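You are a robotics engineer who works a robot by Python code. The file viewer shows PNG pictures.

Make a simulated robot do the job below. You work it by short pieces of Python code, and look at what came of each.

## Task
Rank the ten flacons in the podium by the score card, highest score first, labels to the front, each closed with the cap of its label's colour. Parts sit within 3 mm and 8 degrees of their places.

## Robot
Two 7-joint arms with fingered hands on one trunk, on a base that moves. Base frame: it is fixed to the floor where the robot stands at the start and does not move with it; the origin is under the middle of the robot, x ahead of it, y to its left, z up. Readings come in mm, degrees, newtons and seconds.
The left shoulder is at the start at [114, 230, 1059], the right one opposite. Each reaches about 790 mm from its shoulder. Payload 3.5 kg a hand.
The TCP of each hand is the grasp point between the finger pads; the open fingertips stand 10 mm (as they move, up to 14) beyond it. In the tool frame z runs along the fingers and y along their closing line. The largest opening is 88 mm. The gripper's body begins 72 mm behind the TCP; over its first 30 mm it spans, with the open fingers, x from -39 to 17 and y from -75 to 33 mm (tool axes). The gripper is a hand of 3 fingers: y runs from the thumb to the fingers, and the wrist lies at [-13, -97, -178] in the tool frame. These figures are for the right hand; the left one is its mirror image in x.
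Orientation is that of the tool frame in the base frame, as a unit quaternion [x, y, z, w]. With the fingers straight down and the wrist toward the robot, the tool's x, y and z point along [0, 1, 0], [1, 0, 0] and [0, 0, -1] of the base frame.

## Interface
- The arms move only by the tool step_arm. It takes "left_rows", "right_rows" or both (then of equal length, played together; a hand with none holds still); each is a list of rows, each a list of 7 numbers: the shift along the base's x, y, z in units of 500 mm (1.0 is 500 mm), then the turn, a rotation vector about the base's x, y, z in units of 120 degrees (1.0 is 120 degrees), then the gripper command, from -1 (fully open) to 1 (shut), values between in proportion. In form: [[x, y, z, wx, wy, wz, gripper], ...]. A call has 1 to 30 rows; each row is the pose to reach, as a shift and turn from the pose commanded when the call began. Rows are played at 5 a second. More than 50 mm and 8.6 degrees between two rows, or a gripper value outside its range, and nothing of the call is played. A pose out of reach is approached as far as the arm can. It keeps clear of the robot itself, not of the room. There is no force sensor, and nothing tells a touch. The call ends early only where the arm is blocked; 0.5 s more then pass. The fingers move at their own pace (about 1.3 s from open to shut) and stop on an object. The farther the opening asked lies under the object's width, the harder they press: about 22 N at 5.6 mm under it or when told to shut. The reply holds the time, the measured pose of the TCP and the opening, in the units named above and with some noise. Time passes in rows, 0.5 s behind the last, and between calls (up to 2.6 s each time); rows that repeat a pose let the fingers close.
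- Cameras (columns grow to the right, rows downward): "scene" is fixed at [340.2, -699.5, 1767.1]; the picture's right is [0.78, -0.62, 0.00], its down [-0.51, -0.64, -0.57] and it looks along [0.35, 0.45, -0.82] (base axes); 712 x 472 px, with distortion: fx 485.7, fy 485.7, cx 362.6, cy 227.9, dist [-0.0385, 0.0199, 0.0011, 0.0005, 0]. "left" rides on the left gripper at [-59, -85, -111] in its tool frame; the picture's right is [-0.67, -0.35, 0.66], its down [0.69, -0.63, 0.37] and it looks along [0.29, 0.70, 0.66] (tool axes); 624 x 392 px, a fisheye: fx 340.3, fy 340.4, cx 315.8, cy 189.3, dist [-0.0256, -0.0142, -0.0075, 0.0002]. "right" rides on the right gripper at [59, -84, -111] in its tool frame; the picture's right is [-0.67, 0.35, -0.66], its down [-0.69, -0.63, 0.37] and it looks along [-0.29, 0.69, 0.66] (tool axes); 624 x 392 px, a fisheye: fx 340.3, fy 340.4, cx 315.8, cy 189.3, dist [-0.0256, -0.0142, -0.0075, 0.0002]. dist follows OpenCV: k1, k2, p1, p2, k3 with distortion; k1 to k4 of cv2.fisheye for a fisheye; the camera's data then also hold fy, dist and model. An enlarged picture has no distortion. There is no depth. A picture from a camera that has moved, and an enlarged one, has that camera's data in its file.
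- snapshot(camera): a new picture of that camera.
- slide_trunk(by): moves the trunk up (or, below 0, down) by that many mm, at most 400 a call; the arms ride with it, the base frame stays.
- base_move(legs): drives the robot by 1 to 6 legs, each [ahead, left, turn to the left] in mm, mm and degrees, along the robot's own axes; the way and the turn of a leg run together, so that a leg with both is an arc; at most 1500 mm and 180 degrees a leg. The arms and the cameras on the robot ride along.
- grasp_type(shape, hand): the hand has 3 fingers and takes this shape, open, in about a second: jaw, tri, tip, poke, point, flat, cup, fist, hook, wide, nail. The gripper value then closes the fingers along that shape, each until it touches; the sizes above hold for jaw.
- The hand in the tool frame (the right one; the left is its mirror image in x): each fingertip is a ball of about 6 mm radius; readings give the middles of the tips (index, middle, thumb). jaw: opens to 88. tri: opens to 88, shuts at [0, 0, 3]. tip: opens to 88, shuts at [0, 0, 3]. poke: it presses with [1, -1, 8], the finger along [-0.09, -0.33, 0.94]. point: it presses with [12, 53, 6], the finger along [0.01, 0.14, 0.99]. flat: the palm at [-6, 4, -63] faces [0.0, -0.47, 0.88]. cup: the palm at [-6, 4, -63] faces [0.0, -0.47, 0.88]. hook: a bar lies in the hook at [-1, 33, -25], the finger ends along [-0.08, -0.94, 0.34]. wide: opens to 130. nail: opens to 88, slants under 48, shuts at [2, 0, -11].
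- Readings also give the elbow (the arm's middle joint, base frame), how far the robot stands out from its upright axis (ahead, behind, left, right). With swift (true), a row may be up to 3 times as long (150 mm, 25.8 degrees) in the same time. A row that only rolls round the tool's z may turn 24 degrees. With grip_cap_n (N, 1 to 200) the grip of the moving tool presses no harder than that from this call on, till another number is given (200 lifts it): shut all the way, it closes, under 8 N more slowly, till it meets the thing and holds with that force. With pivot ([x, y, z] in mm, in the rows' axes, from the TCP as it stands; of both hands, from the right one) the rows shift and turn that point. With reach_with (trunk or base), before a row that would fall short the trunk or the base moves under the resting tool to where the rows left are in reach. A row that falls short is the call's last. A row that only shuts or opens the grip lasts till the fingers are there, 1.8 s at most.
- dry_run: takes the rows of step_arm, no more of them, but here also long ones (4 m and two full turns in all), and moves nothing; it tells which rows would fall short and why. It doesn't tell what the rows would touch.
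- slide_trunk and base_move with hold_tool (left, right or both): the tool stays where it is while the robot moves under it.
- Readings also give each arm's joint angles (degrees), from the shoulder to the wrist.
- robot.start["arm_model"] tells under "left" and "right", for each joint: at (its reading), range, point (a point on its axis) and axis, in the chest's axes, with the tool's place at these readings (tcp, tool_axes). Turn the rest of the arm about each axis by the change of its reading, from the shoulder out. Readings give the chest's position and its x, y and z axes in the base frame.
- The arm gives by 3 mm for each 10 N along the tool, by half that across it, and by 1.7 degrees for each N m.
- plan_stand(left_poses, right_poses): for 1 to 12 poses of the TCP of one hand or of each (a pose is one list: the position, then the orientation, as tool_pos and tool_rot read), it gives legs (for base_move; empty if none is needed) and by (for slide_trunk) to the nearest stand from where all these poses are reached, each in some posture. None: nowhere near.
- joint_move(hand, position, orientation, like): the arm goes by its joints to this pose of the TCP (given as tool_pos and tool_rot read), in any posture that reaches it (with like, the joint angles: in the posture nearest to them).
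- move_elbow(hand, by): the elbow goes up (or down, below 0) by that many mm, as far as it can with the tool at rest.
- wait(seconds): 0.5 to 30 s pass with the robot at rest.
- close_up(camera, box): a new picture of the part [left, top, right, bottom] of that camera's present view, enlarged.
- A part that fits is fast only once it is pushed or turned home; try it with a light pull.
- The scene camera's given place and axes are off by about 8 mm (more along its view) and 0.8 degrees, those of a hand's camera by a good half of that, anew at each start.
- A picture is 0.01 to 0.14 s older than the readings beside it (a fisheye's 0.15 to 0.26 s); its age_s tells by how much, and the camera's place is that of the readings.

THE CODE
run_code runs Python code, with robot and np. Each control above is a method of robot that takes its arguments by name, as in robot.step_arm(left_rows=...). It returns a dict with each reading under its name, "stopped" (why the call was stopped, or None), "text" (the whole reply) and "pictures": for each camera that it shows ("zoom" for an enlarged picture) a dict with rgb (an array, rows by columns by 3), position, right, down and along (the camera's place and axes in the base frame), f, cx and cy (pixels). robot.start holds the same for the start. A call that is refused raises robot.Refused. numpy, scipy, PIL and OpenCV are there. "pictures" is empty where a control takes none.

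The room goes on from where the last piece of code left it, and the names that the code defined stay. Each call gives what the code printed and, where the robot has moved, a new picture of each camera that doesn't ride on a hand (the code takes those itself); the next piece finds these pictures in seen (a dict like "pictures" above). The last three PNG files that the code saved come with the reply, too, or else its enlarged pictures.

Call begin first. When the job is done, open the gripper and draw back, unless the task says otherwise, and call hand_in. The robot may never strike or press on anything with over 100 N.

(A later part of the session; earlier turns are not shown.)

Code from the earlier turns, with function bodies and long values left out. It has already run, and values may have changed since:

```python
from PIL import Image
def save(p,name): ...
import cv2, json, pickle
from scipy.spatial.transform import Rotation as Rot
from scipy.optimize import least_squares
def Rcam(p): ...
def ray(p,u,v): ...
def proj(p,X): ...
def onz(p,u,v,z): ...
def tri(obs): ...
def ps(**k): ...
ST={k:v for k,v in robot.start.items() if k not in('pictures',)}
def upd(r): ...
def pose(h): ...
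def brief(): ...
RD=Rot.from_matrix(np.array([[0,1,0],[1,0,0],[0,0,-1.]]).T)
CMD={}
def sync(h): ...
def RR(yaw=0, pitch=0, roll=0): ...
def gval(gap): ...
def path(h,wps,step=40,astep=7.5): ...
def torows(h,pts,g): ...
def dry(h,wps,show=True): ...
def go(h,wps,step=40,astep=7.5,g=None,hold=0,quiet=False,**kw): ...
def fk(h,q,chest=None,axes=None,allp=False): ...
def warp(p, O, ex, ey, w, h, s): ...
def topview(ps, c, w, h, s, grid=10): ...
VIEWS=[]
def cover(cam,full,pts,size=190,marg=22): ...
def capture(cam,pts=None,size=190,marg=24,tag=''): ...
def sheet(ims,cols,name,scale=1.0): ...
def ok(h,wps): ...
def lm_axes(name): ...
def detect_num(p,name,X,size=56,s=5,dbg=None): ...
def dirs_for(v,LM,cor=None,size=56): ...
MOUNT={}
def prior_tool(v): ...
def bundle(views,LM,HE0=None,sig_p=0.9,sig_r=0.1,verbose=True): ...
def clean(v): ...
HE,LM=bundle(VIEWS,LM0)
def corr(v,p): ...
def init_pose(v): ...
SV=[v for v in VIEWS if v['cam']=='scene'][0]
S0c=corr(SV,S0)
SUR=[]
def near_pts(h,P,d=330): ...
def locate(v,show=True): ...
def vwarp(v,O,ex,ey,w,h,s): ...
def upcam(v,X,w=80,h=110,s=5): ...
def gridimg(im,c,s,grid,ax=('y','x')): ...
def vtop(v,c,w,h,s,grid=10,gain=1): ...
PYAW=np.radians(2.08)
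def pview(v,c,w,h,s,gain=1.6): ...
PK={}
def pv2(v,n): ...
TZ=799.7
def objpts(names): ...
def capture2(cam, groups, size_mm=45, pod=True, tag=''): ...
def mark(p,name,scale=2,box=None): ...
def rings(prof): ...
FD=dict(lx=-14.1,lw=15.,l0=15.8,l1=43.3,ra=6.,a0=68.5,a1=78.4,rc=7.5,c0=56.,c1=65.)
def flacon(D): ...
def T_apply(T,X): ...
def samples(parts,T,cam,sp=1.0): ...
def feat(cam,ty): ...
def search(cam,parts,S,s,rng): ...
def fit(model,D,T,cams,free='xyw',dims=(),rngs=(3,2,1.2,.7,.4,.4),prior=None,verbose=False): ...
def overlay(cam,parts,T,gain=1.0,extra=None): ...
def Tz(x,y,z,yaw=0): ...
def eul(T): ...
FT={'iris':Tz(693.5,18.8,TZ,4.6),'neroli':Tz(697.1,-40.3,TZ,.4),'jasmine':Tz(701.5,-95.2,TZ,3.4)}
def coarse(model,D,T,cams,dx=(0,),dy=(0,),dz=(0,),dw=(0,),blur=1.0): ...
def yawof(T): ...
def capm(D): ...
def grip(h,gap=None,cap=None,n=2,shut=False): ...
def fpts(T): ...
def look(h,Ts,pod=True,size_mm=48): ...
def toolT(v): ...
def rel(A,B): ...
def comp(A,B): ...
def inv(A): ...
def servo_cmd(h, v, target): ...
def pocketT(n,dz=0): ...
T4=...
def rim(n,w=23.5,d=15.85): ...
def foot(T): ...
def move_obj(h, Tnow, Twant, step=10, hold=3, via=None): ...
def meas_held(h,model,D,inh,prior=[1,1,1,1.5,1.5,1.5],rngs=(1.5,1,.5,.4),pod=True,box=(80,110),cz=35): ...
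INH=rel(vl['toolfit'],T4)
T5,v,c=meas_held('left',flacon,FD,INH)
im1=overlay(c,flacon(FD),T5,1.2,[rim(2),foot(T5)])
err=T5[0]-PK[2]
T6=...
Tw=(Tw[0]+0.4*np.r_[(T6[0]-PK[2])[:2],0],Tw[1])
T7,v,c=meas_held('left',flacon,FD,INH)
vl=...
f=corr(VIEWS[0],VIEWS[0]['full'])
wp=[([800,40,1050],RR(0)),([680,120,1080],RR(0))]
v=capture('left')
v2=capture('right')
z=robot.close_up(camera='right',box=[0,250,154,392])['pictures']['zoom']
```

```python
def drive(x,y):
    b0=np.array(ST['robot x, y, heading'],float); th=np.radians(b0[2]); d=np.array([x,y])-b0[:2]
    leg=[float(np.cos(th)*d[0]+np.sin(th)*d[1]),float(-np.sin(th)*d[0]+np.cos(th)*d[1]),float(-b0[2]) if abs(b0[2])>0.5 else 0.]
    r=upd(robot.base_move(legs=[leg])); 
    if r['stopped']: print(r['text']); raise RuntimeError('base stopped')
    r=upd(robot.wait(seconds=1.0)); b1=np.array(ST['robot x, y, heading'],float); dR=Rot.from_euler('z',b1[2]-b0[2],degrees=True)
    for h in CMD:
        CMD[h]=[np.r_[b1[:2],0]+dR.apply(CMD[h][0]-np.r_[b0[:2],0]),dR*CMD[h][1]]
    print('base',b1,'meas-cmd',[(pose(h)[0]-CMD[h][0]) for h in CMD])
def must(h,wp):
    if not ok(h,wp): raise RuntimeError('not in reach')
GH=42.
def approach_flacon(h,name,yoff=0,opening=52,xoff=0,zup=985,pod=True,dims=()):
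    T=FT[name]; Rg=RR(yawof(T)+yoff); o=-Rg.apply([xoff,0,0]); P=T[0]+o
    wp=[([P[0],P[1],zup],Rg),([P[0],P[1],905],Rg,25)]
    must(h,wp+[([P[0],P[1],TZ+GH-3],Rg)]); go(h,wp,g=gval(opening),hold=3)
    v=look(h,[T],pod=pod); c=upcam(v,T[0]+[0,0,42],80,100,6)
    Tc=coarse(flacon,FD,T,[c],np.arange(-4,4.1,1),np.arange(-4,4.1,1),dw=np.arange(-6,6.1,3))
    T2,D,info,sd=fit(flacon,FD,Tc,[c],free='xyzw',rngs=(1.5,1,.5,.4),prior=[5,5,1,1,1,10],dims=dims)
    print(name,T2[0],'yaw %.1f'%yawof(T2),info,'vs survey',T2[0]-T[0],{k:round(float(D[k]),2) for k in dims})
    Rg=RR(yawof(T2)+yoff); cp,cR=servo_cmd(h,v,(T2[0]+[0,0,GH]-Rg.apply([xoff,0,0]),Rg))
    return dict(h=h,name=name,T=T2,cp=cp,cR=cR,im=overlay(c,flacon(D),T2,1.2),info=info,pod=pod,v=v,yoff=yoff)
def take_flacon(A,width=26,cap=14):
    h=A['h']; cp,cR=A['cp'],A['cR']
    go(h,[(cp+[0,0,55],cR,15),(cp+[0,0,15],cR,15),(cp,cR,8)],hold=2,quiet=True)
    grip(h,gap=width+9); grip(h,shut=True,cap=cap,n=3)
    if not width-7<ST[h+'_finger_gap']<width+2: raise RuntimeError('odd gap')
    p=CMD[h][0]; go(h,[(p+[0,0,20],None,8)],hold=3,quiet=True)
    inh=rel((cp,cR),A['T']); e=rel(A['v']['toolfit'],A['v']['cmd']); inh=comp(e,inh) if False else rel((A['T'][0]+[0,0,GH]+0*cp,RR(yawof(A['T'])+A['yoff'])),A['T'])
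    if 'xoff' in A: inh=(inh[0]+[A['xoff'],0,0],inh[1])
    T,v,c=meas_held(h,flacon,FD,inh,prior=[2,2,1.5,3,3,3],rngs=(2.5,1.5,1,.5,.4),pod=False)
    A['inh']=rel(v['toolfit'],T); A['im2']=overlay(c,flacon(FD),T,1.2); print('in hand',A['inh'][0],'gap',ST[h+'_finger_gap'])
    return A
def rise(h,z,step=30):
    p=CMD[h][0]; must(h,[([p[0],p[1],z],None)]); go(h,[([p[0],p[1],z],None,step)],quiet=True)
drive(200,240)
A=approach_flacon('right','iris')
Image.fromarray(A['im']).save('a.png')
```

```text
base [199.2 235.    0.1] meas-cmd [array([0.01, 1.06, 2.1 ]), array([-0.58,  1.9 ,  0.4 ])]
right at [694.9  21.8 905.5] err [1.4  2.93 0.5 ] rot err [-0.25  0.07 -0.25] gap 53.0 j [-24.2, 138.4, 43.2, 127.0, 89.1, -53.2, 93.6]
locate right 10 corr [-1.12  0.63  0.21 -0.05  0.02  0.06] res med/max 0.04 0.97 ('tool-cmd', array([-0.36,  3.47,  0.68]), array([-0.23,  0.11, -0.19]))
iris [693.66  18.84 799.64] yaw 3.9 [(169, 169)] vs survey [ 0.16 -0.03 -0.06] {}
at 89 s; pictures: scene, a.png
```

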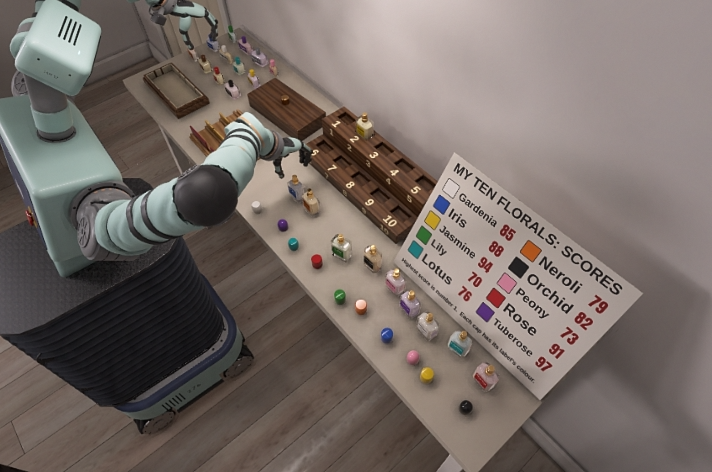

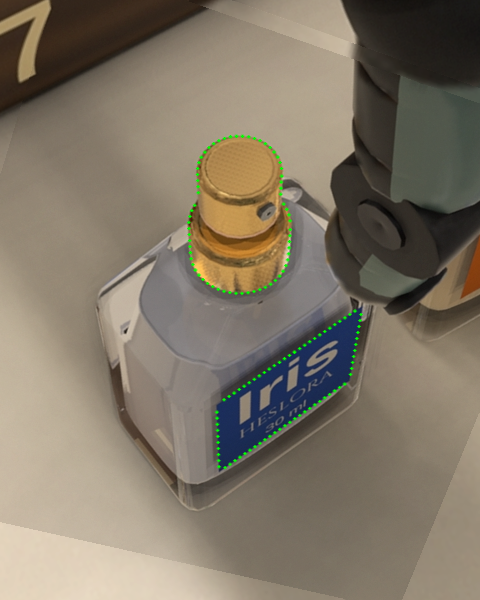

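```python
GH=40.; A['cp']=A['cp']-[0,0,2]
take_flacon(A); Image.fromarray(A['im2']).save('a.png')
```

```text
right gap 35.0 tips [[5.5, 23.8, 3.0], [-8.5, 23.4, 4.6], [0.0, -24.2, 1.6]] pos-cmd [-0.92  2.63  1.94] 
right gap 21.2 tips [[3.2, 15.5, 2.5], [-9.7, 15.4, 3.0], [0.2, -18.1, 3.6]] pos-cmd [-0.92  2.63  1.84] 
  held at [693.85  17.91 819.85] rot [-0.53 -0.46  2.12] [(116, 197)] shift in hand [-0.46 -0.01 -0.35]
in hand [ 0.02 -0.46 40.35] gap 21.2
at 95 s; pictures: scene, a.png
```

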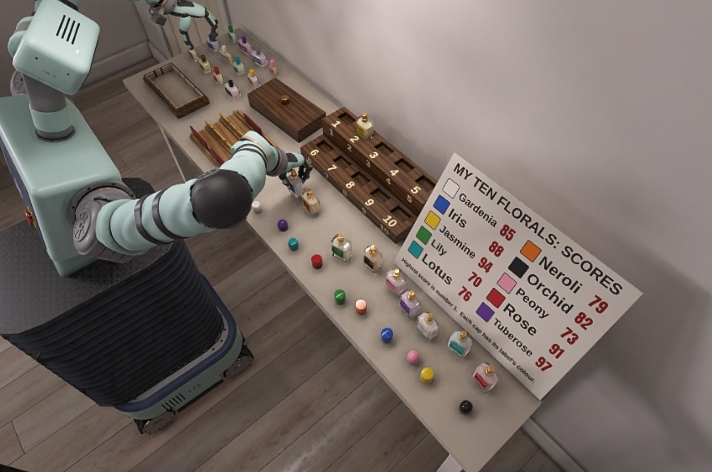

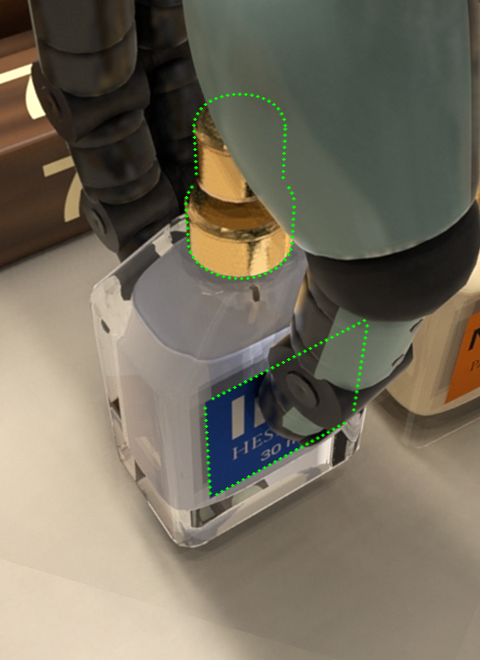

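```python
def over_pocket(A,n,zc=990,xpre=790):
    h=A['h']; tt=comp(pocketT(n,14),inv(A['inh']))
    wp=[([xpre,tt[0][1],zc],tt[1],35),([tt[0][0],tt[0][1],zc],tt[1],30),(tt[0],tt[1],15)]
    must(h,wp+[(tt[0]-[0,0,30],tt[1])]); go(h,wp,hold=3)
    T,v,c=meas_held(h,flacon,FD,A['inh'],rngs=(2,1.5,1,.5,.4)); A['inh']=rel(v['toolfit'],T)
    for it in range(3):
        move_obj(h,T,pocketT(n,2.5))
        T,v,c=meas_held(h,flacon,FD,A['inh']); err=T[0]-PK[n]; er=eul(T)-[0,0,np.degrees(PYAW)]; print('err',err,er)
        if np.abs(err[:2]).max()<0.7 and np.abs(er).max()<0.8: break
    A['Tn']=T; A['im3']=overlay(c,flacon(FD),T,1.2,[rim(n),foot(T)]); A['good']=np.abs(err[:2]).max()<1.0 and len(v['obs'])>=3
    return A['good']
def insert(A,n,opening=46):
    h=A['h']; T=A['Tn']; e=np.r_[(T[0]-PK[n])[:2],0]
    move_obj(h,T,(pocketT(n,-6)[0]+0.5*e,T[1]),step=4)
    T,v,c=meas_held(h,flacon,FD,A['inh']); err=T[0]-PK[n]; print('err',err)
    if err[2]>-4.3: A['im4']=overlay(c,flacon(FD),T,1.2,[rim(n),foot(T)]); raise RuntimeError('not entering')
    move_obj(h,T,(pocketT(n,-13.9)[0]+0.4*np.r_[err[:2],0],T[1]),step=3)
    T,v,c=meas_held(h,flacon,FD,A['inh']); err=T[0]-PK[n]; print('err',err)
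    if err[2]>-13.1:
        move_obj(h,T,(np.r_[T[0][:2],PK[n][2]-14.0],T[1]),step=3)
        T,v,c=meas_held(h,flacon,FD,A['inh']); err=T[0]-PK[n]; print('err',err)
        if err[2]>-12.8: raise RuntimeError('not down')
    grip(h,gap=opening,n=3)
    p=CMD[h][0]; go(h,[(p+[0,0,20],None,10),(p+[0,0,68],None,20)],hold=3,quiet=True)
    v=look(h,[T]); c=upcam(v,T[0]+[0,0,42],70,100,6)
    T8,_,info,sd=fit(flacon,FD,(np.r_[T[0][:2],PK[n][2]-13.7],Rot.from_euler('z',yawof(T),degrees=True)),[c],free='xyzuvw',rngs=(2,1.5,1,.5,.4),prior=[3,3,.5,1,1,3]); print('PLACED',A['name'],n,T8[0]-PK[n],eul(T8),info); FT[A['name']]=T8
    A['im4']=overlay(c,flacon(FD),T8,1.2,[rim(n)])
rise('right',990)
drive(230,90)
if over_pocket(A,4): insert(A,4)
sheet([A['im3']]+([A['im4']] if 'im4' in A else []),2,'a.png',0.8)
```

```text
base [228.2  92.6   0.1] meas-cmd [array([3.21, 3.16, 1.6 ]), array([ 1.18,  3.73, -1.8 ])]
DRY [[790.0, -129.0, 990.0], [919.0, -129.0, 990.0], [919.0, -129.0, 944.0], [919.0, -129.0, 914.0]] right hand would fall short: row 5, 6, 7, 8, 9, 10, 11, 12 (row 5: joint 2 at its end (1 is at the shoulder); short by 9.0 mm and 0.0 degrees; another posture of the arm reaches the last pose; with reach_with the robot looks for a place from which the rows are in reach)
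right fingertips at the last pose, as now bent (base frame): [[936.0, -119.0, 910.0], [937.0, -133.0, 909.0], [902.0, -126.0, 910.0]]
Traceback (most recent call last):
  File "code34", line 31, in <module>
    if over_pocket(A,4): insert(A,4)
       ~~~~~~~~~~~^^^^^
  File "code34", line 5, in over_pocket
    must(h,wp+[(tt[0]-[0,0,30],tt[1])]); go(h,wp,hold=3)
    ~~~~^^^^^^^^^^^^^^^^^^^^^^^^^^^^^^^
  File "code32", line 12, in must
    if not ok(h,wp): raise RuntimeError('not in reach')
                     ^^^^^^^^^^^^^^^^^^^^^^^^^^^^^^^^^^
RuntimeError: not in reach
at 100 s; pictures: scene
```

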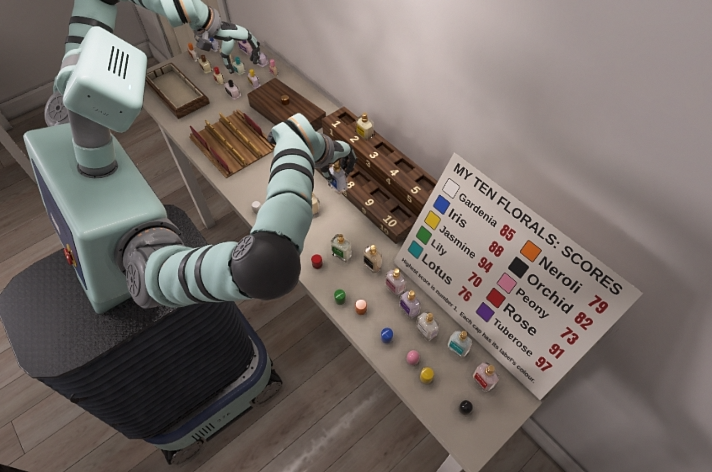

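```python
for dy in (-60,-120,-180):
    print(dy,ok('right',[([790,-129+dy,1200],RR(2)),([919,-129+dy,1200],RR(2))]),ok('right',[([790,-129+dy,990],RR(2)),([919,-129+dy,990],RR(2)),([919,-129+dy,910],RR(2))]))
brief()
```

```text
DRY [[790, -189, 1200], [919, -189, 1200]] right hand would fall short: row 4, 5 (row 4: joint 2 at its end (1 is at the shoulder); short by 40.0 mm and 0.0 degrees; another posture of the arm reaches the last pose; with reach_with the robot looks for a place from which the rows are in reach)
right fingertips at the last pose, as now bent (base frame): [[936.0, -180.0, 1196.0], [936.0, -194.0, 1196.0], [902.0, -185.0, 1196.0]]
DRY [[790, -189, 990], [919, -189, 990], [919, -189, 910]] right hand would fall short: row 4, 5 (row 4: joint 2 at its end (1 is at the shoulder); short by 27.0 mm and 0.0 degrees; another posture of the arm reaches the last pose; with reach_with the robot looks for a place from which the rows are in reach)
right fingertips at the last pose, as now bent (base frame): [[936.0, -180.0, 906.0], [936.0, -194.0, 906.0], [902.0, -185.0, 906.0]]
-60 False False
DRY [[790, -249, 1200], [919, -249, 1200]] right hand would fall short: row 5, 6 (row 5: joint 2 at its end (1 is at the shoulder); short by 21.0 mm and 0.0 degrees; another posture of the arm reaches the last pose; with reach_with the robot looks for a place from which the rows are in reach)
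right fingertips at the last pose, as now bent (base frame): [[936.0, -240.0, 1196.0], [936.0, -254.0, 1196.0], [902.0, -245.0, 1196.0]]
DRY [[790, -249, 990], [919, -249, 990], [919, -249, 910]] right hand would fall short: row 4, 5 (row 4: joint 2 at its end (1 is at the shoulder); short by 7.0 mm and 0.0 degrees; another posture of the arm reaches the last pose; with reach_with the robot looks for a place from which the rows are in reach)
right fingertips at the last pose, as now bent (base frame): [[936.0, -240.0, 906.0], [936.0, -254.0, 906.0], [902.0, -245.0, 906.0]]
-120 False False
DRY [[790, -309, 1200], [919, -309, 1200]] right hand would fall short: row 5, 6 (row 5: joint 2 at its end (1 is at the shoulder); short by 19.0 mm and 0.0 degrees; the last pose is in reach with the trunk moved by 100.0 mm; with reach_with the robot looks for a place from which the rows are in reach)
right fingertips at the last pose, as now bent (base frame): [[936.0, -300.0, 1196.0], [936.0, -314.0, 1196.0], [902.0, -305.0, 1196.0]]
-180 False True
left [ 711.   214.1 1081.6] rot vs down [0.32 0.16 0.  ] gap 45.2 j [134.4, 71.8, -76.0, 119.0, 126.3, -107.7, 112.0] elb [534.6, 499.9, 1213.8]
right [ 724.2 -123.3  988.2] rot vs down [ 0.24 -0.08  4.46] gap 20.8 j [-17.0, 132.9, 50.7, 122.2, 110.1, -65.4, 81.0] elb [437.3, -355.3, 1215.3]
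t 100.1 base [228.2, 92.6, 0.1] chest [289.7, 91.9, 1038.5] trunk [-125.0, 330.0] out [542.0, 245.0, 468.0, 525.0]
at 100 s; pictures: scene
```

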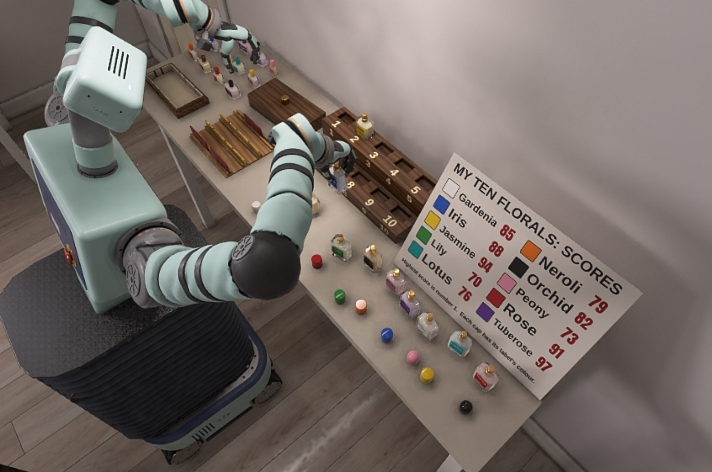

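```python
drive(240,290)
p=CMD['right'][0]; wp=[([730,-129,990],None,35)]; must('right',wp); go('right',wp)
if over_pocket(A,4): insert(A,4)
sheet([A['im3']]+([A['im4']] if 'im4' in A else []),2,'a.png',0.8)
```

```text
base [242.  284.4   0.4] meas-cmd [array([1.53, 0.35, 2.6 ]), array([-1.86,  1.04, -1.3 ])]
right at [ 727.5 -126.5  989.1] err [-2.5  2.5 -0.9] rot err [ 0.26 -0.04  0.02] gap 20.7 j [-11.5, 100.6, 47.0, 111.7, 116.3, -81.6, 47.5]
right at [ 916.5 -126.4  941.4] err [-2.97  2.66 -2.52] rot err [-0.2   0.09 -0.18] gap 20.7 j [-53.2, 143.7, 55.6, 59.8, 140.6, -51.1, 12.5]
locate right 6 corr [ 0.93 -0.68 -0.68 -0.13 -0.02  0.01] res med/max 0.05 0.14 ('tool-cmd', array([-1.49,  2.25, -2.59]), array([-0.35,  0.09, -0.17]))
  held at [ 916.63 -126.08  901.83] rot [0.29 0.81 2.34] [(105, 199)] shift in hand [-0.53  0.51  0.84]
locate right 5 corr [-0.    0.33 -0.36 -0.01 -0.    0.06] res med/max 0.02 0.06 ('tool-cmd', array([-2.16,  2.71, -1.02]), array([-0.13,  0.11,  0.12]))
  held at [ 917.86 -127.88  893.93] rot [0.22 0.01 2.45] [(105, 199)] shift in hand [-0.13  0.11  0.25]
err [-0.86  0.72  4.35] [0.22 0.01 0.37]
locate right 5 corr [ 0.69 -0.11 -1.29 -0.07 -0.02  0.02] res med/max 0.04 0.11 ('tool-cmd', array([-2.51,  1.76, -1.58]), array([-0.19, -0.18, -0.04]))
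  held at [ 918.34 -130.69  891.63] rot [-1.45 -0.44  1.47] [(109, 198)] shift in hand [-0.34 -0.97  0.35]
err [-0.37 -2.09  2.05] [-1.45 -0.44 -0.61]
locate right 6 corr [-0.1   0.21  0.2  -0.13 -0.04  0.03] res med/max 0.06 0.37 ('tool-cmd', array([-2.28,  1.59, -1.27]), array([ 0.01, -0.02,  0.22]))
  held at [ 918.69 -128.65  892.89] rot [ 0.02 -0.07  2.3 ] [(109, 199)] shift in hand [-0.5  -0.98  0.88]
err [-0.03 -0.04  3.31] [ 0.02 -0.07  0.22]
locate right 5 corr [ 0.25  0.41  0.   -0.03  0.01  0.02] res med/max 0.03 0.07 ('tool-cmd', array([-1.48,  1.58, -1.32]), array([0.08, 0.03, 0.24]))
  held at [ 919.76 -128.74  882.5 ] rot [0.3  0.39 2.29] [(105, 198)] shift in hand [-0.21 -1.12 -0.14]
err [ 1.04 -0.13 -7.08]
locate right 5 corr [ 0.22  0.01 -0.2  -0.05  0.02  0.06] res med/max 0.01 0.02 ('tool-cmd', array([-1.69,  2.42, -0.65]), array([ 0.08, -0.06,  0.21]))
  held at [ 918.84 -127.94  877.57] rot [-0.33 -0.38  2.38] [(102, 198)] shift in hand [-0.36 -1.25  1.07]
err [  0.12   0.67 -12.01]
locate right 5 corr [ 0.29 -0.01 -0.32 -0.03  0.02  0.07] res med/max 0.01 0.03 ('tool-cmd', array([-1.69,  2.46,  1.01]), array([ 0.06, -0.13,  0.21]))
  held at [ 918.88 -127.76  877.34] rot [-0.11 -0.31  2.68] [(101, 200)] shift in hand [-0.37 -1.1   1.17]
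err [  0.16   0.84 -12.24]
Traceback (most recent call last):
  File "code36", line 4, in <module>
    if over_pocket(A,4): insert(A,4)
                         ~~~~~~^^^^^
  File "code34", line 23, in insert
    if err[2]>-12.8: raise RuntimeError('not down')
                     ^^^^^^^^^^^^^^^^^^^^^^^^^^^^^^
RuntimeError: not down
at 115 s; pictures: scene, 357_zoom.png, 358_zoom.png, 359_zoom.png
```

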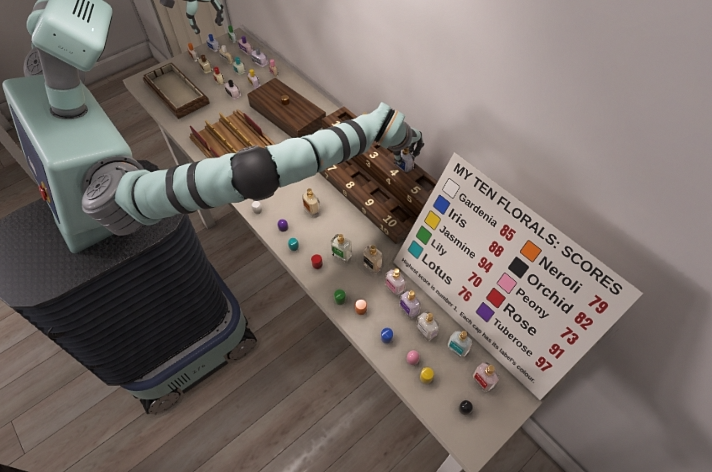

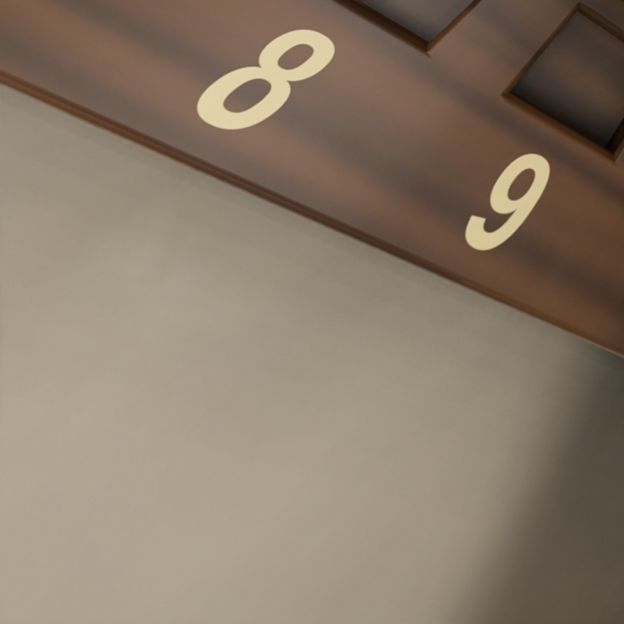

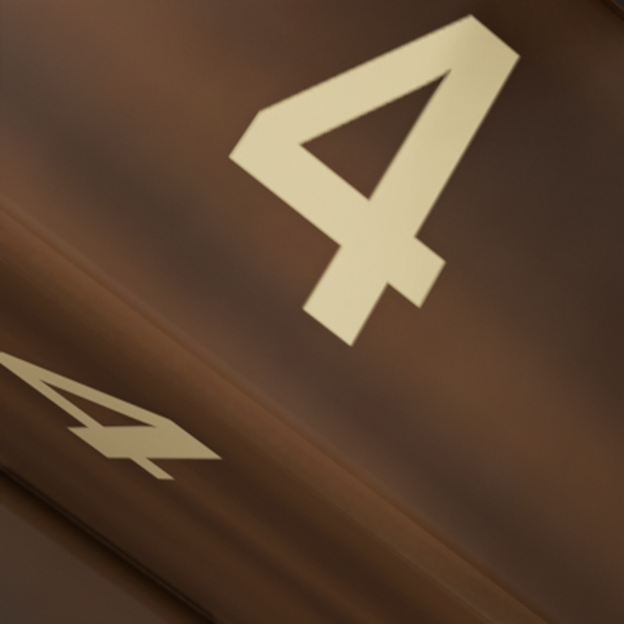

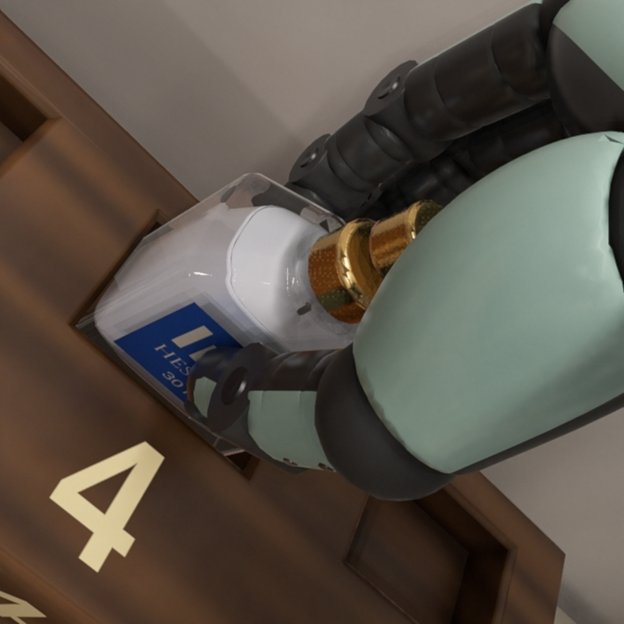

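```python
def scene_look(groups,size_mm=50):
    v=capture2('scene',groups,size_mm=size_mm,pod=False); v['campose']=SV['campose']; return v
Tg=pocketT(4,-13.7); w=scene_look([fpts(Tg)],60); c2=upcam(w,Tg[0]+[0,0,42],80,110,6)
v=[x for x in VIEWS if x['cam']=='right'][-1]; Tq=comp(v['toolfit'],A['inh']); c1=upcam(v,Tq[0]+[0,0,35],80,110,6)
poly=np.array([(178,0),(185,85),(208,155),(255,222),(292,260),(284,320),(258,352),(252,392),(270,436),(310,450),(355,428),(405,378),(428,325),(470,292),(480,240),(480,0)])
c1['mask']=cv2.fillPoly(np.zeros(c1['ok'].shape,np.uint8),[poly],1)>0
for cams in ([c1],[c1,c2]):
    T,_,info,sd=fit(flacon,FD,Tg,cams,free='xyzuvw',rngs=(2,1.5,1,.5,.4),prior=[3,3,3,3,3,3]); print(T[0]-PK[4],eul(T),info,sd,rel(v['toolfit'],T)[0])
i1=overlay(c1,flacon(FD),T,1.3); cv2.polylines(i1,[poly],True,(255,255,0))
sheet([i1,overlay(c2,flacon(FD),T,1.3)],2,'a.png')
```

```text
[ -0.13   0.83 -11.3 ] [-0.46 -0.74  2.49] [(74, 198)] [0.27 0.12 0.41 0.25 0.19 0.34] [-0.42 -1.7  37.37]
[  0.63   0.43 -13.76] [0.16 0.28 2.29] [(72, 198), (100, 156)] [0.03 0.04 0.05 0.11 0.07 0.15] [-0.94 -0.98 39.81]
at 115 s; pictures: a.png
```

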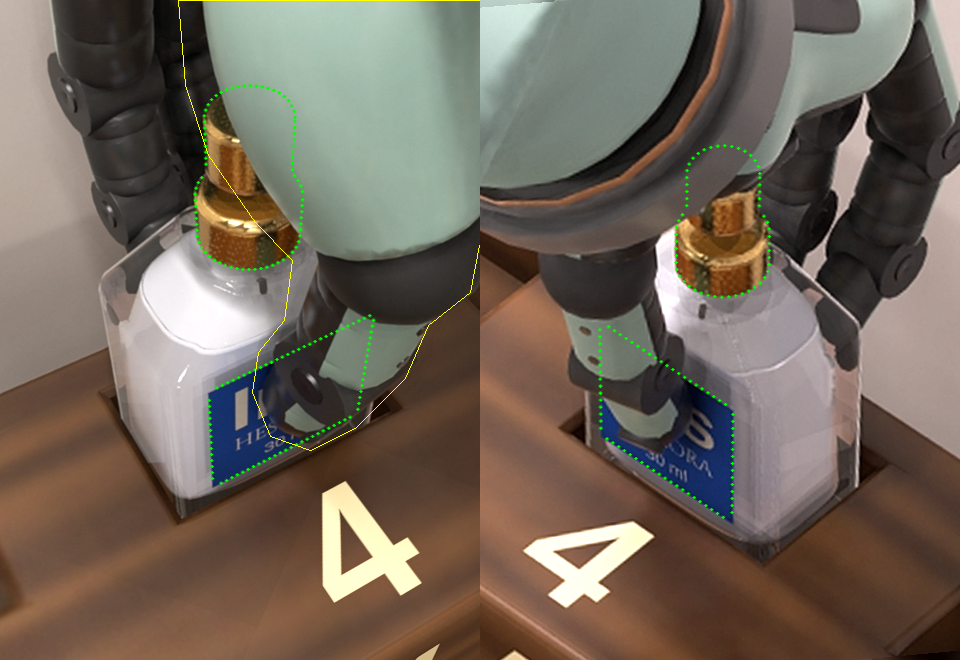

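```python
def meas_held(h,model,D,inh,prior=[1,1,.5,1.5,1.5,1.5],rngs=(1.5,1,.5,.4),pod=True,box=(80,110),cz=35,scene=True,other=None):
    Tg=comp((CMD[h][0],CMD[h][1]),inh); isf=model is flacon
    pts=fpts(Tg) if isf else T_apply(Tg,np.array([[0,0,-22.],[0,0,26]]))
    v=look(h,[pts],size_mm=52,pod=pod); Tg=comp(v['toolfit'],inh); vs=[v]
    if scene and pod: vs.append(scene_look([pts],52))
    if other: vs.append(look(other,[pts],size_mm=52))
    cams=[upcam(w,Tg[0]+[0,0,cz],box[0],box[1],6) for w in vs]
    T,_,info,sd=fit(model,D,Tg,cams,free='xyzuvw' if isf else 'xyzuv',rngs=rngs,prior=prior)
    print('  held at',T[0],'rot',eul(T),info,'shift in hand',T[0]-Tg[0])
    return T,v,cams
def ov(cams,parts,T,extra=None,gain=1.2): return np.hstack([overlay(c,parts,T,gain,extra) for c in cams])
def release(A,n,T,opening=46):
    h=A['h']; grip(h,gap=opening,n=3)
    p=CMD[h][0]; go(h,[(p+[0,0,20],None,10),(p+[0,0,68],None,20)],hold=3,quiet=True)
    v=look(h,[T]); c=upcam(v,T[0]+[0,0,42],70,100,6)
    T8,_,info,sd=fit(flacon,FD,(np.r_[T[0][:2],PK[n][2]-13.7],Rot.from_euler('z',yawof(T),degrees=True)),[c],free='xyzuvw',rngs=(2,1.5,1,.5,.4),prior=[3,3,.5,1,1,3]); print('PLACED',A['name'],n,T8[0]-PK[n],eul(T8),info); FT[A['name']]=T8
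    A['im4']=overlay(c,flacon(FD),T8,1.2,[rim(n)])
def take_flacon(A,width=26,cap=14,xoff=0):
    h=A['h']; cp,cR=A['cp'],A['cR']
    go(h,[(cp+[0,0,55],cR,15),(cp+[0,0,15],cR,15),(cp,cR,8)],hold=2,quiet=True)
    grip(h,gap=width+9); grip(h,shut=True,cap=cap,n=3)
    if not width-7<ST[h+'_finger_gap']<width+2: raise RuntimeError('odd gap')
    p=CMD[h][0]; go(h,[(p+[0,0,20],None,8)],hold=3,quiet=True)
    inh=rel((A['T'][0]+[0,0,GH],RR(yawof(A['T'])+A['yoff'])),A['T']); inh=(inh[0]+[xoff,0,0],inh[1])
    T,v,c=meas_held(h,flacon,FD,inh,prior=[2,2,.5,3,3,3],rngs=(2.5,1.5,1,.5,.4),pod=False)
    A['inh']=rel(v['toolfit'],T); A['im2']=ov(c,flacon(FD),T); print('in hand',A['inh'][0],'gap',ST[h+'_finger_gap'])
    return A
def over_pocket(A,n,zc=990,xpre=790,**kw):
    h=A['h']; tt=comp(pocketT(n,14),inv(A['inh']))
    wp=[([xpre,tt[0][1],zc],tt[1],35),([tt[0][0],tt[0][1],zc],tt[1],30),(tt[0],tt[1],15)]
    must(h,wp+[(tt[0]-[0,0,30],tt[1])]); go(h,wp,hold=3)
    T,v,c=meas_held(h,flacon,FD,A['inh'],rngs=(2,1.5,1,.5,.4),prior=[2,2,1.5,2,2,2],**kw); A['inh']=rel(v['toolfit'],T)
    for it in range(3):
        move_obj(h,T,pocketT(n,3))
        T,v,c=meas_held(h,flacon,FD,A['inh'],**kw); err=T[0]-PK[n]; er=eul(T)-[0,0,np.degrees(PYAW)]; print('err',err,er)
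        if np.abs(err[:2]).max()<0.8 and np.abs(er).max()<1.0: break
    A['Tn']=T; A['im3']=ov(c,flacon(FD),T,[rim(n),foot(T)]); A['good']=np.abs(err[:2]).max()<1.0 and len(v['obs'])>=3
    return A['good']
def insert(A,n,opening=46,**kw):
    h=A['h']; T=A['Tn']; e=np.r_[(T[0]-PK[n])[:2],0]
    move_obj(h,T,(pocketT(n,-6)[0]+0.5*e,T[1]),step=4)
    T,v,c=meas_held(h,flacon,FD,A['inh'],**kw); err=T[0]-PK[n]; print('err',err); A['Tn']=T; A['im4']=ov(c,flacon(FD),T,[rim(n),foot(T)])
    if err[2]>-3.8: print('NOT ENTERING'); return
    move_obj(h,T,(pocketT(n,-14.0)[0]+0.4*np.r_[err[:2],0],T[1]),step=3)
    T,v,c=meas_held(h,flacon,FD,A['inh'],**kw); err=T[0]-PK[n]; print('err',err)
    if err[2]>-13.0:
        move_obj(h,T,(np.r_[T[0][:2],PK[n][2]-14.0],T[1]),step=3)
        T,v,c=meas_held(h,flacon,FD,A['inh'],**kw); err=T[0]-PK[n]; print('err',err); A['Tn']=T; A['im4']=ov(c,flacon(FD),T,[rim(n),foot(T)])
        if err[2]>-12.6: print('NOT DOWN'); return
    release(A,n,T,opening)
_loc=locate
def locate(v,show=False): 
    _loc(v,show=False)
    if len(v['obs'])<3: print('  (few numerals: %d)'%len(v['obs']))
release(A,4,T)
rise('right',1030); wp=[([760,-100,1080],RR(0)),([720,-20,1130],RR(0))]; must('right',wp); go('right',wp)
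r=upd(robot.joint_move(hand='right',position=[740,80,1100],orientation=RD.as_quat().tolist(),like=[130,70,-72,115,125,-105,100])); print(r['stopped']); CMD['right']=[np.array([740,80,1100.]),RD]
brief(); Image.fromarray(A['im4']).save('a.png')
```

```text
right gap 44.6 tips [[5.2, 28.3, 3.9], [-9.5, 29.3, 3.0], [0.3, -30.4, 3.2]] pos-cmd [-0.59  1.58 -1.04] 
PLACED iris 4 [  1.     0.22 -12.94] [-0.17 -0.19  2.61] [(165, 170)]
right at [ 715.4  -17.9 1130.1] err [-4.6  2.1  0.1] rot err [-0.08 -0.24 -0.32] gap 44.5 j [-8.5, 122.4, 63.0, 105.0, 135.3, -99.1, 72.2]
None
left [ 723.5  406.7 1082.9] rot vs down [0.16 0.16 0.  ] gap 45.2 j [134.5, 71.8, -75.9, 119.0, 126.5, -107.8, 112.0] elb [547.4, 691.4, 1215.0]
right [ 739.8   79.2 1098.5] rot vs down [0.16 0.16 0.  ] gap 44.5 j [124.0, 83.3, -65.1, 116.0, 128.2, -111.2, 98.5] elb [517.4, -172.4, 1180.7]
t 125.6 base [242.0, 284.4, 0.4] chest [300.2, 284.7, 1037.1] trunk [-125.0, 330.0] out [554.0, 252.0, 468.0, 520.0]
at 126 s; pictures: scene, a.png
```

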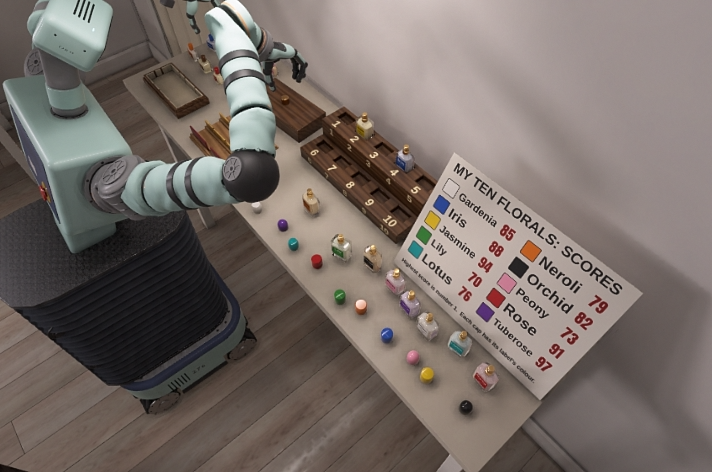

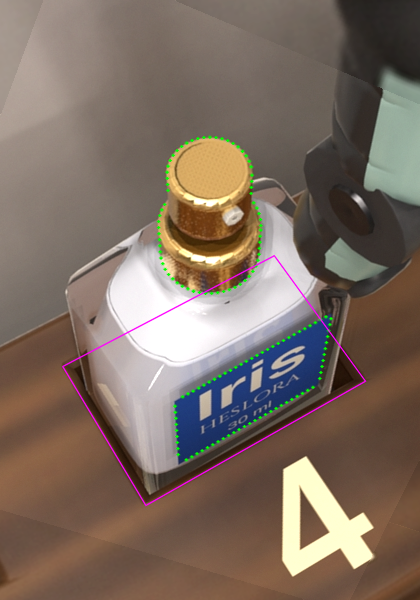

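```python
def brel(x,y,z): b=ST['robot x, y, heading']; return np.array([b[0]+x,b[1]+y,z])
wp=[(brel(490,200,1090),RR(0))]; must('left',wp); go('left',wp)
wp=[(brel(500,-140,1040),RR(0))]; must('right',wp); go('right',wp)
drive(200,-260)
A=approach_flacon('right','tuberose',pod=False,opening=48)
Image.fromarray(A['im']).save('a.png')
```

```text
left at [ 734.4  484.6 1091.1] err [2.4 0.2 1.1] rot err [ 0.    0.16 -0.49] gap 45.2 j [129.4, 84.8, -72.5, 118.7, 126.7, -106.0, 97.3]
right at [ 743.2  143.1 1039.2] err [ 1.2 -1.3 -0.8] rot err [0.   0.16 0.  ] gap 44.5 j [121.2, 73.6, -69.2, 121.5, 118.4, -107.2, 110.6]
base [ 197.8 -264.    -0. ] meas-cmd [array([-0.14,  4.67,  0.7 ]), array([ 2.64,  4.52, -0.1 ])]
right at [ 709.5 -395.5  903.9] err [ 5.18  1.53 -1.1 ] rot err [0.09 0.4  0.24] gap 48.1 j [106.0, 68.2, -76.7, 128.7, 94.4, -100.1, 122.0]
tuberose [ 705.45 -396.35  799.8 ] yaw -3.7 [(168, 168)] vs survey [1.13 0.68 0.1 ] {}
at 136 s; pictures: scene, a.png
```

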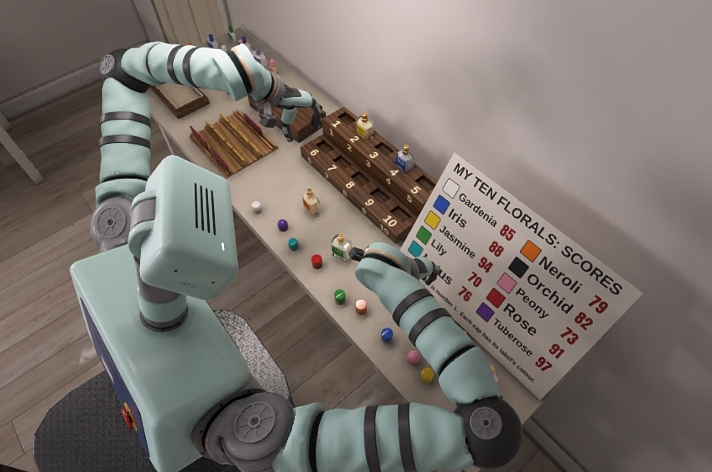

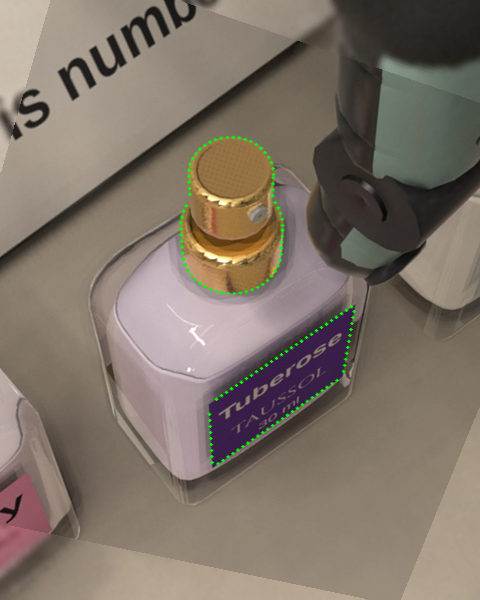

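```python
_drive=drive
def drive(x,y):
    _drive(x,y)
    for h in CMD: sync(h)
take_flacon(A); 
rise('right',1000)
drive(225,220)
if over_pocket(A,1): insert(A,1)
sheet([A['im2'],A['im3']]+([A['im4']] if 'im4' in A else []),3,'a.png',0.5)
```

```text
right gap 34.8 tips [[5.9, 23.6, 2.8], [-8.7, 22.6, 3.4], [-0.3, -23.1, 1.9]] pos-cmd [1.66 3.63 0.18] 
right gap 22.9 tips [[5.2, 16.7, 2.6], [-9.1, 16.7, 3.2], [1.0, -17.2, 1.9]] pos-cmd [1.66 3.63 0.08] 
  held at [ 703.3  -396.79  820.4 ] rot [-0.26  0.32 -6.17] [(107, 199)] shift in hand [-0.76 -0.95  0.81]
in hand [-0.99 -0.7  39.18] gap 22.3
base [223.2 219.9   0.6] meas-cmd [array([2.75, 0.84, 0.1 ]), array([ 1.09, -1.75, -0.4 ])]
right at [912.3  95.4 943.5] err [1.29 1.24 0.37] rot err [ 0.01 -0.16 -0.29] gap 22.4 j [103.2, 52.7, -67.2, 82.3, 92.0, -86.6, 76.7]
  (few numerals: 1)
  held at [912.23  93.74 903.15] rot [-0.22  0.06  1.19] [(102, 198), (123, 153)] shift in hand [ 0.13 -0.61 -1.06]
  (few numerals: 1)
  held at [910.82  94.14 892.3 ] rot [ 0.72 -0.04  5.13] [(63, 198), (129, 157)] shift in hand [ 0.79  0.72 -0.07]
err [0.17 0.74 2.36] [ 0.72 -0.04  3.05]
  (few numerals: 1)
  held at [910.8   93.1  893.33] rot [-0.28 -0.09  2.02] [(98, 197), (130, 155)] shift in hand [ 0.42  0.24 -0.5 ]
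err [ 0.15 -0.3   3.39] [-0.28 -0.09 -0.06]
at 152 s; pictures: scene, a.png
```

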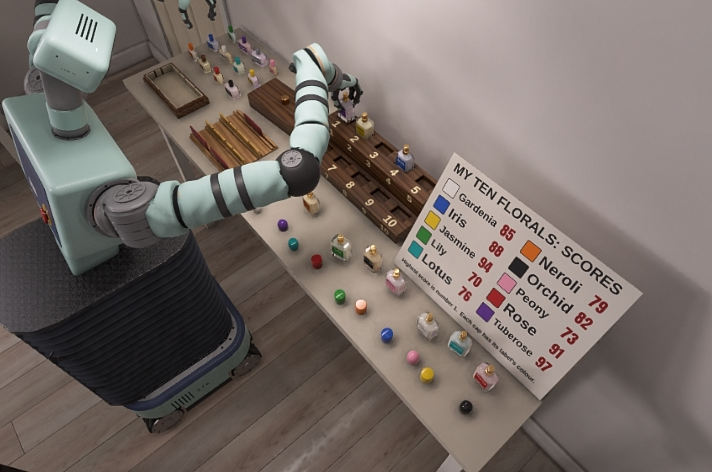

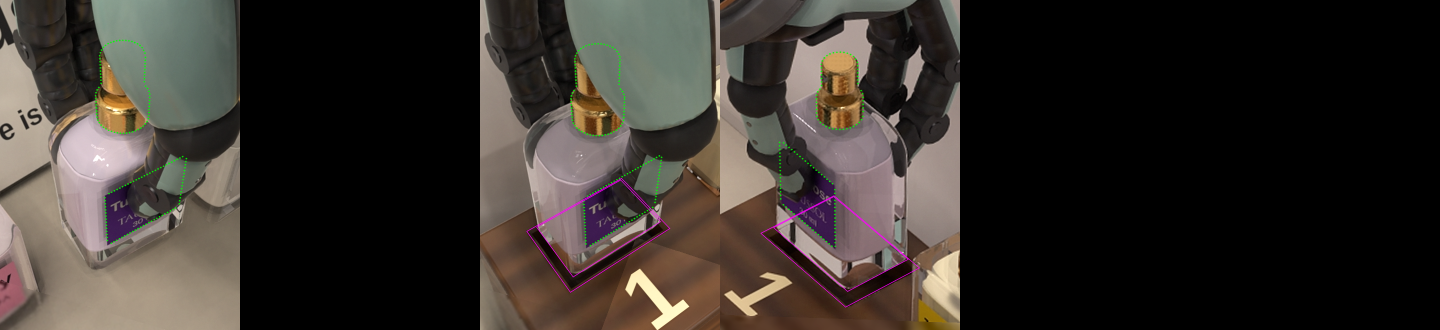

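```python
def locate(v,show=False):
    init_pose(v); h=v['cam']
    v['obs']=dirs_for(v,LM,cor=lambda z:corr(v,z),size=50)
    v['obs']={k:o for k,o in v['obs'].items() if 0.85<o[1]/REFA[k]<1.18}
    ks=list(v['obs'])
    if len(ks)<3: print('  (few numerals: %s)'%ks)
    if len(ks)<1: return
    c0,Rc0=v['campose']; D=np.array([v['obs'][k][0] for k in ks]); X=np.array([LM[k] for k in ks])
    def res(x,det=False):
        c=c0+x[:3]; Rc=Rot.from_rotvec(np.radians(x[3:]))*Rc0; d=Rc.apply(D); w=X-c; e=w-(w*d).sum(1)[:,None]*d
        n=np.linalg.norm(e,axis=1)
        if det: return n
        return np.concatenate([(e/0.1/((1+(n/0.2)**2)**0.25)[:,None]).ravel(),x/[1.0,1.0,1.0,.12,.12,.12]])
    x=least_squares(res,np.zeros(6)).x
    c=c0+x[:3]; Rc=Rot.from_rotvec(np.radians(x[3:]))*Rc0; v['campose']=(c,Rc); v['corr']=x
    t,Rm=MOUNT[h]; e=HE[h]; R=Rc*(Rm*Rot.from_rotvec(np.radians(e[3:]))).inv(); v['toolfit']=(c-R.apply(t+e[:3]),R)
    if show or np.abs(x[:3]).max()>2.5: print('  locate',ks,x,res(x,True))
REFA={k:np.median([w['obs'][k][1] for w in VIEWS[13:] if k in w.get('obs',{})]) for k in LM}
n=1
T,v,c=meas_held('right',flacon,FD,A['inh']); err=T[0]-PK[n]; print(err,v['corr']); A['Tn']=T; A['im3']=ov(c,flacon(FD),T,[rim(n),foot(T)])
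if np.abs(err[:2]).max()<1.0: insert(A,1)
sheet([A['im3']]+([A['im4']] if 'im4' in A else []),2,'a.png',0.7)
```

```text
(few numerals: ['T1'])
  held at [910.87  92.89 893.38] rot [-0.43 -0.13  1.66] [(99, 197), (129, 155)] shift in hand [ 0.33  0.08 -0.53]
[ 0.21 -0.51  3.44] [ 0.14 -0.05  0.06 -0.   -0.01  0.  ]
  (few numerals: ['T1'])
  held at [910.45  92.59 883.97] rot [-0.67 -0.46  2.08] [(93, 197), (124, 155)] shift in hand [ 0.55 -0.18 -0.55]
err [-0.2  -0.81 -5.97]
  (few numerals: ['T1'])
  held at [911.3   93.76 876.46] rot [-0.58 -0.46  1.09] [(98, 197), (122, 153)] shift in hand [ 0.27  0.26 -0.32]
err [  0.64   0.36 -13.48]
right gap 45.7 tips [[5.0, 28.7, 2.5], [-10.0, 29.0, 3.6], [-0.4, -30.2, 3.5]] pos-cmd [1.85 1.26 0.3 ] 
  (few numerals: ['T1', 'T2'])
PLACED tuberose 1 [  0.19   0.88 -13.52] [-0.05 -0.14  1.15] [(168, 170)]
at 158 s; pictures: scene, a.png
```

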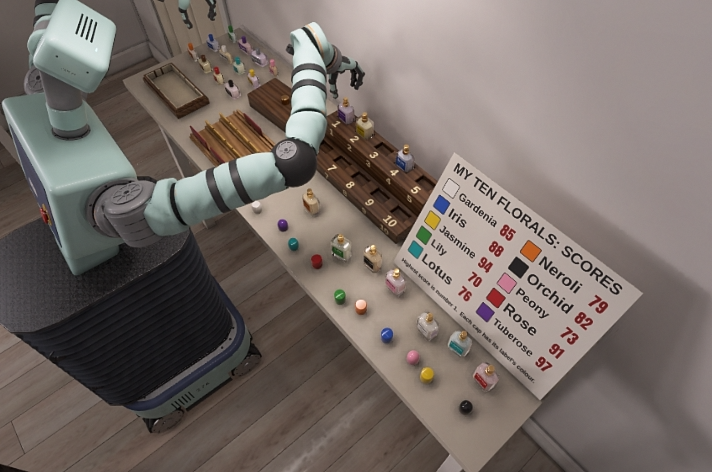

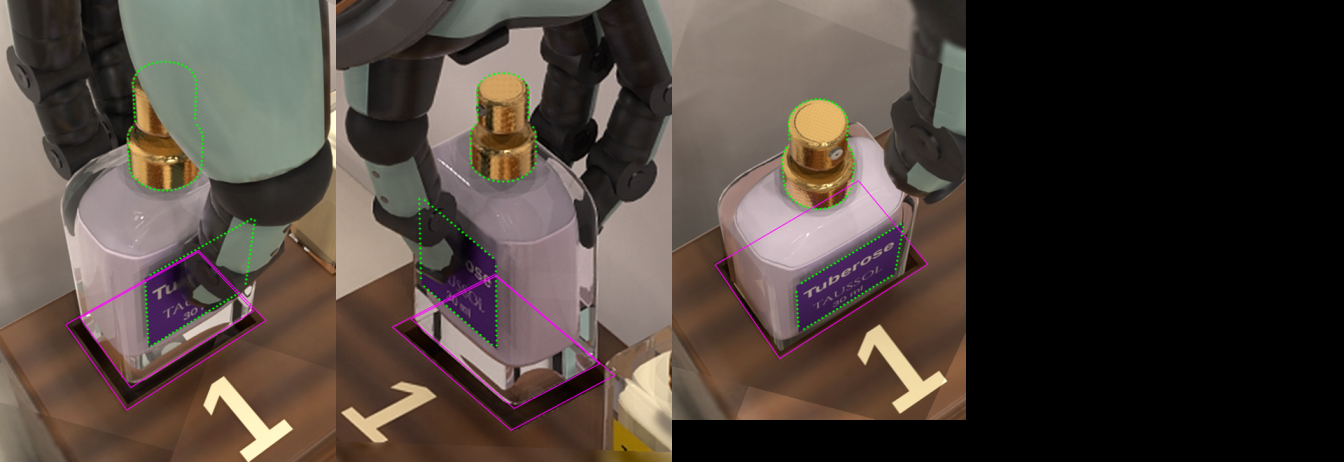

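```python
def retract(h,z=1040,yrel=None,yaw=0):
    rise(h,max(z,CMD[h][0][2])); sg=1 if h=='left' else -1
    wp=[(brel(500,sg*140 if yrel is None else yrel,z),RR(yaw),35)]; must(h,wp); go(h,wp,quiet=True)
retract('right',1030)
drive(190,-250)
wp=[(brel(520,-200,1090),RR(-50,25))]
if ok('right',wp):
    go('right',wp,hold=2); p=robot.snapshot(camera='right')['pictures']['right']; save(p,'a.png')
    wp=[(brel(520,-170,1030),RR(0))]; must('right',wp); go('right',wp)
```

```text
base [ 186.1 -248.    -0.1] meas-cmd [array([-3.85, -3.38,  1.8 ]), array([ 1.55, -4.  , -1.8 ])]
right at [ 706.2 -447.4 1091.1] err [0.1 0.6 1.1] rot err [ 0.   -0.17 -0.21] gap 45.7 j [156.9, 57.8, -112.2, 115.9, 131.8, -134.1, 171.4]
right at [ 705.5 -417.6 1030.6] err [-0.6  0.4  0.6] rot err [ 0.32 -0.49  0.16] gap 45.7 j [124.7, 77.8, -78.1, 120.1, 113.1, -96.6, 101.1]
at 169 s; pictures: scene, a.png
```

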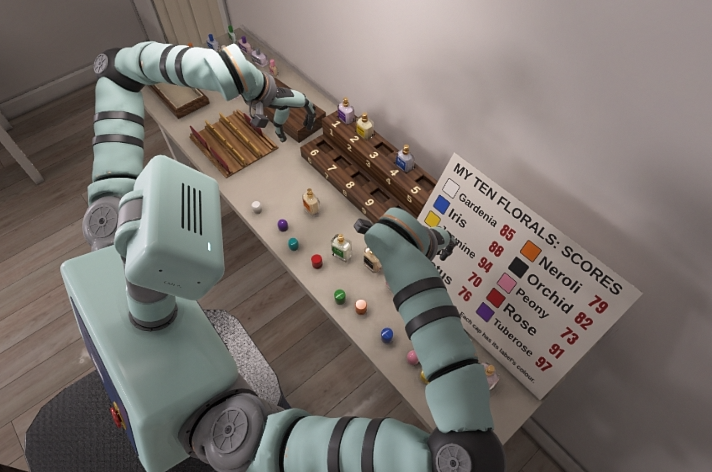

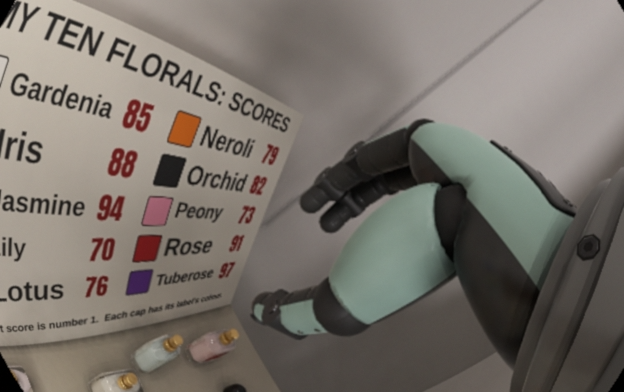

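```python
for u in ((540,0),(440,80),(268,222)):
    o,d=ray(p,*u); print(o+d*(1010-o[0])/d[0])
f=corr(SUR[0],SUR[0]['full'])
for u in ((238,325),(255,340)): print(onz(f,*u,0),onz(f,*u,80))
f=corr(SUR[1],SUR[1]['full'])
for u in ((330,335),(430,312)):
    o,d=ray(f,*u); print(o+d*(1010-o[0])/d[0])
print(ST['stands out'],ST['right_elbow'])
```

```text
[ 1010.   -1089.18  1709.62]
[ 1010.   -1087.51  1306.75]
[ 1010.   -1095.45   712.08]
[ 1089.97 -1086.18     0.  ] [ 1046.67 -1049.43    80.  ]
[ 1079.36 -1176.09     0.  ] [ 1036.86 -1132.51    80.  ]
[ 1010.   -1050.76   410.11]
[ 1010.   -1084.34   711.24]
[577.0, 245.0, 523.0, 504.0] [482.6, -692.3, 1175.9]
at 169 s; pictures: none, as the robot has not moved
```

```python
drive(170,-385)
A=approach_flacon('right','rose',pod=False,opening=46); print(ST['stands out'])
Image.fromarray(A['im']).save('a.png')
```

```text
t: 174.1
left_tool_pos: [667.2, -153.2, 1091.8]
left_tool_rot: [0.713, 0.702, 0.0, -0.001]
left_finger_gap: 45.2
left_shape: jaw
left_fingertips: [[-4.8, 29.0, 3.4], [9.4, 29.3, 4.0], [-0.3, -30.5, 2.4]]
left_joint angles: [129.4, 84.8, -72.4, 118.6, 126.8, -106.1, 97.2]
left_elbow: [440.0, 108.2, 1188.2]
right_tool_pos: [693.1, -516.9, 1030.3]
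right_tool_rot: [0.705, 0.709, 0.005, 0.001]
right_finger_gap: 45.7
right_shape: jaw
right_fingertips: [[5.0, 28.7, 2.5], [-10.0, 29.0, 3.6], [-0.4, -30.2, 3.5]]
right_joint angles: [124.7, 77.8, -78.2, 120.2, 113.0, -96.6, 101.3]
right_elbow: [473.0, -789.6, 1178.5]
trunk travel left (down, up): [-125.0, 330.0]
robot x, y, heading: [175.6, -350.3, -0.2]
stands out: [577.0, 240.0, 522.0, 504.0]
chest position: [233.8, -350.3, 1037.8]
chest axes: [[0.9582, -0.0042, -0.286], [0.0043, 1.0, -0.0001], [0.286, -0.0011, 0.9582]]
stopped in leg 1: the robot was blocked (the scanner: something stands in an arm's way); the commanded pose is now the measured one
Traceback (most recent call last):
  File "code44", line 2, in <module>
    drive(170,-385)
    ~~~~~^^^^^^^^^^
  File "code40", line 4, in drive
    _drive(x,y)
    ~~~~~~^^^^^
  File "code32", line 6, in drive
    if r['stopped']: print(r['text']); raise RuntimeError('base stopped')
                                       ^^^^^^^^^^^^^^^^^^^^^^^^^^^^^^^^^^
RuntimeError: base stopped
at 174 s; pictures: scene
```

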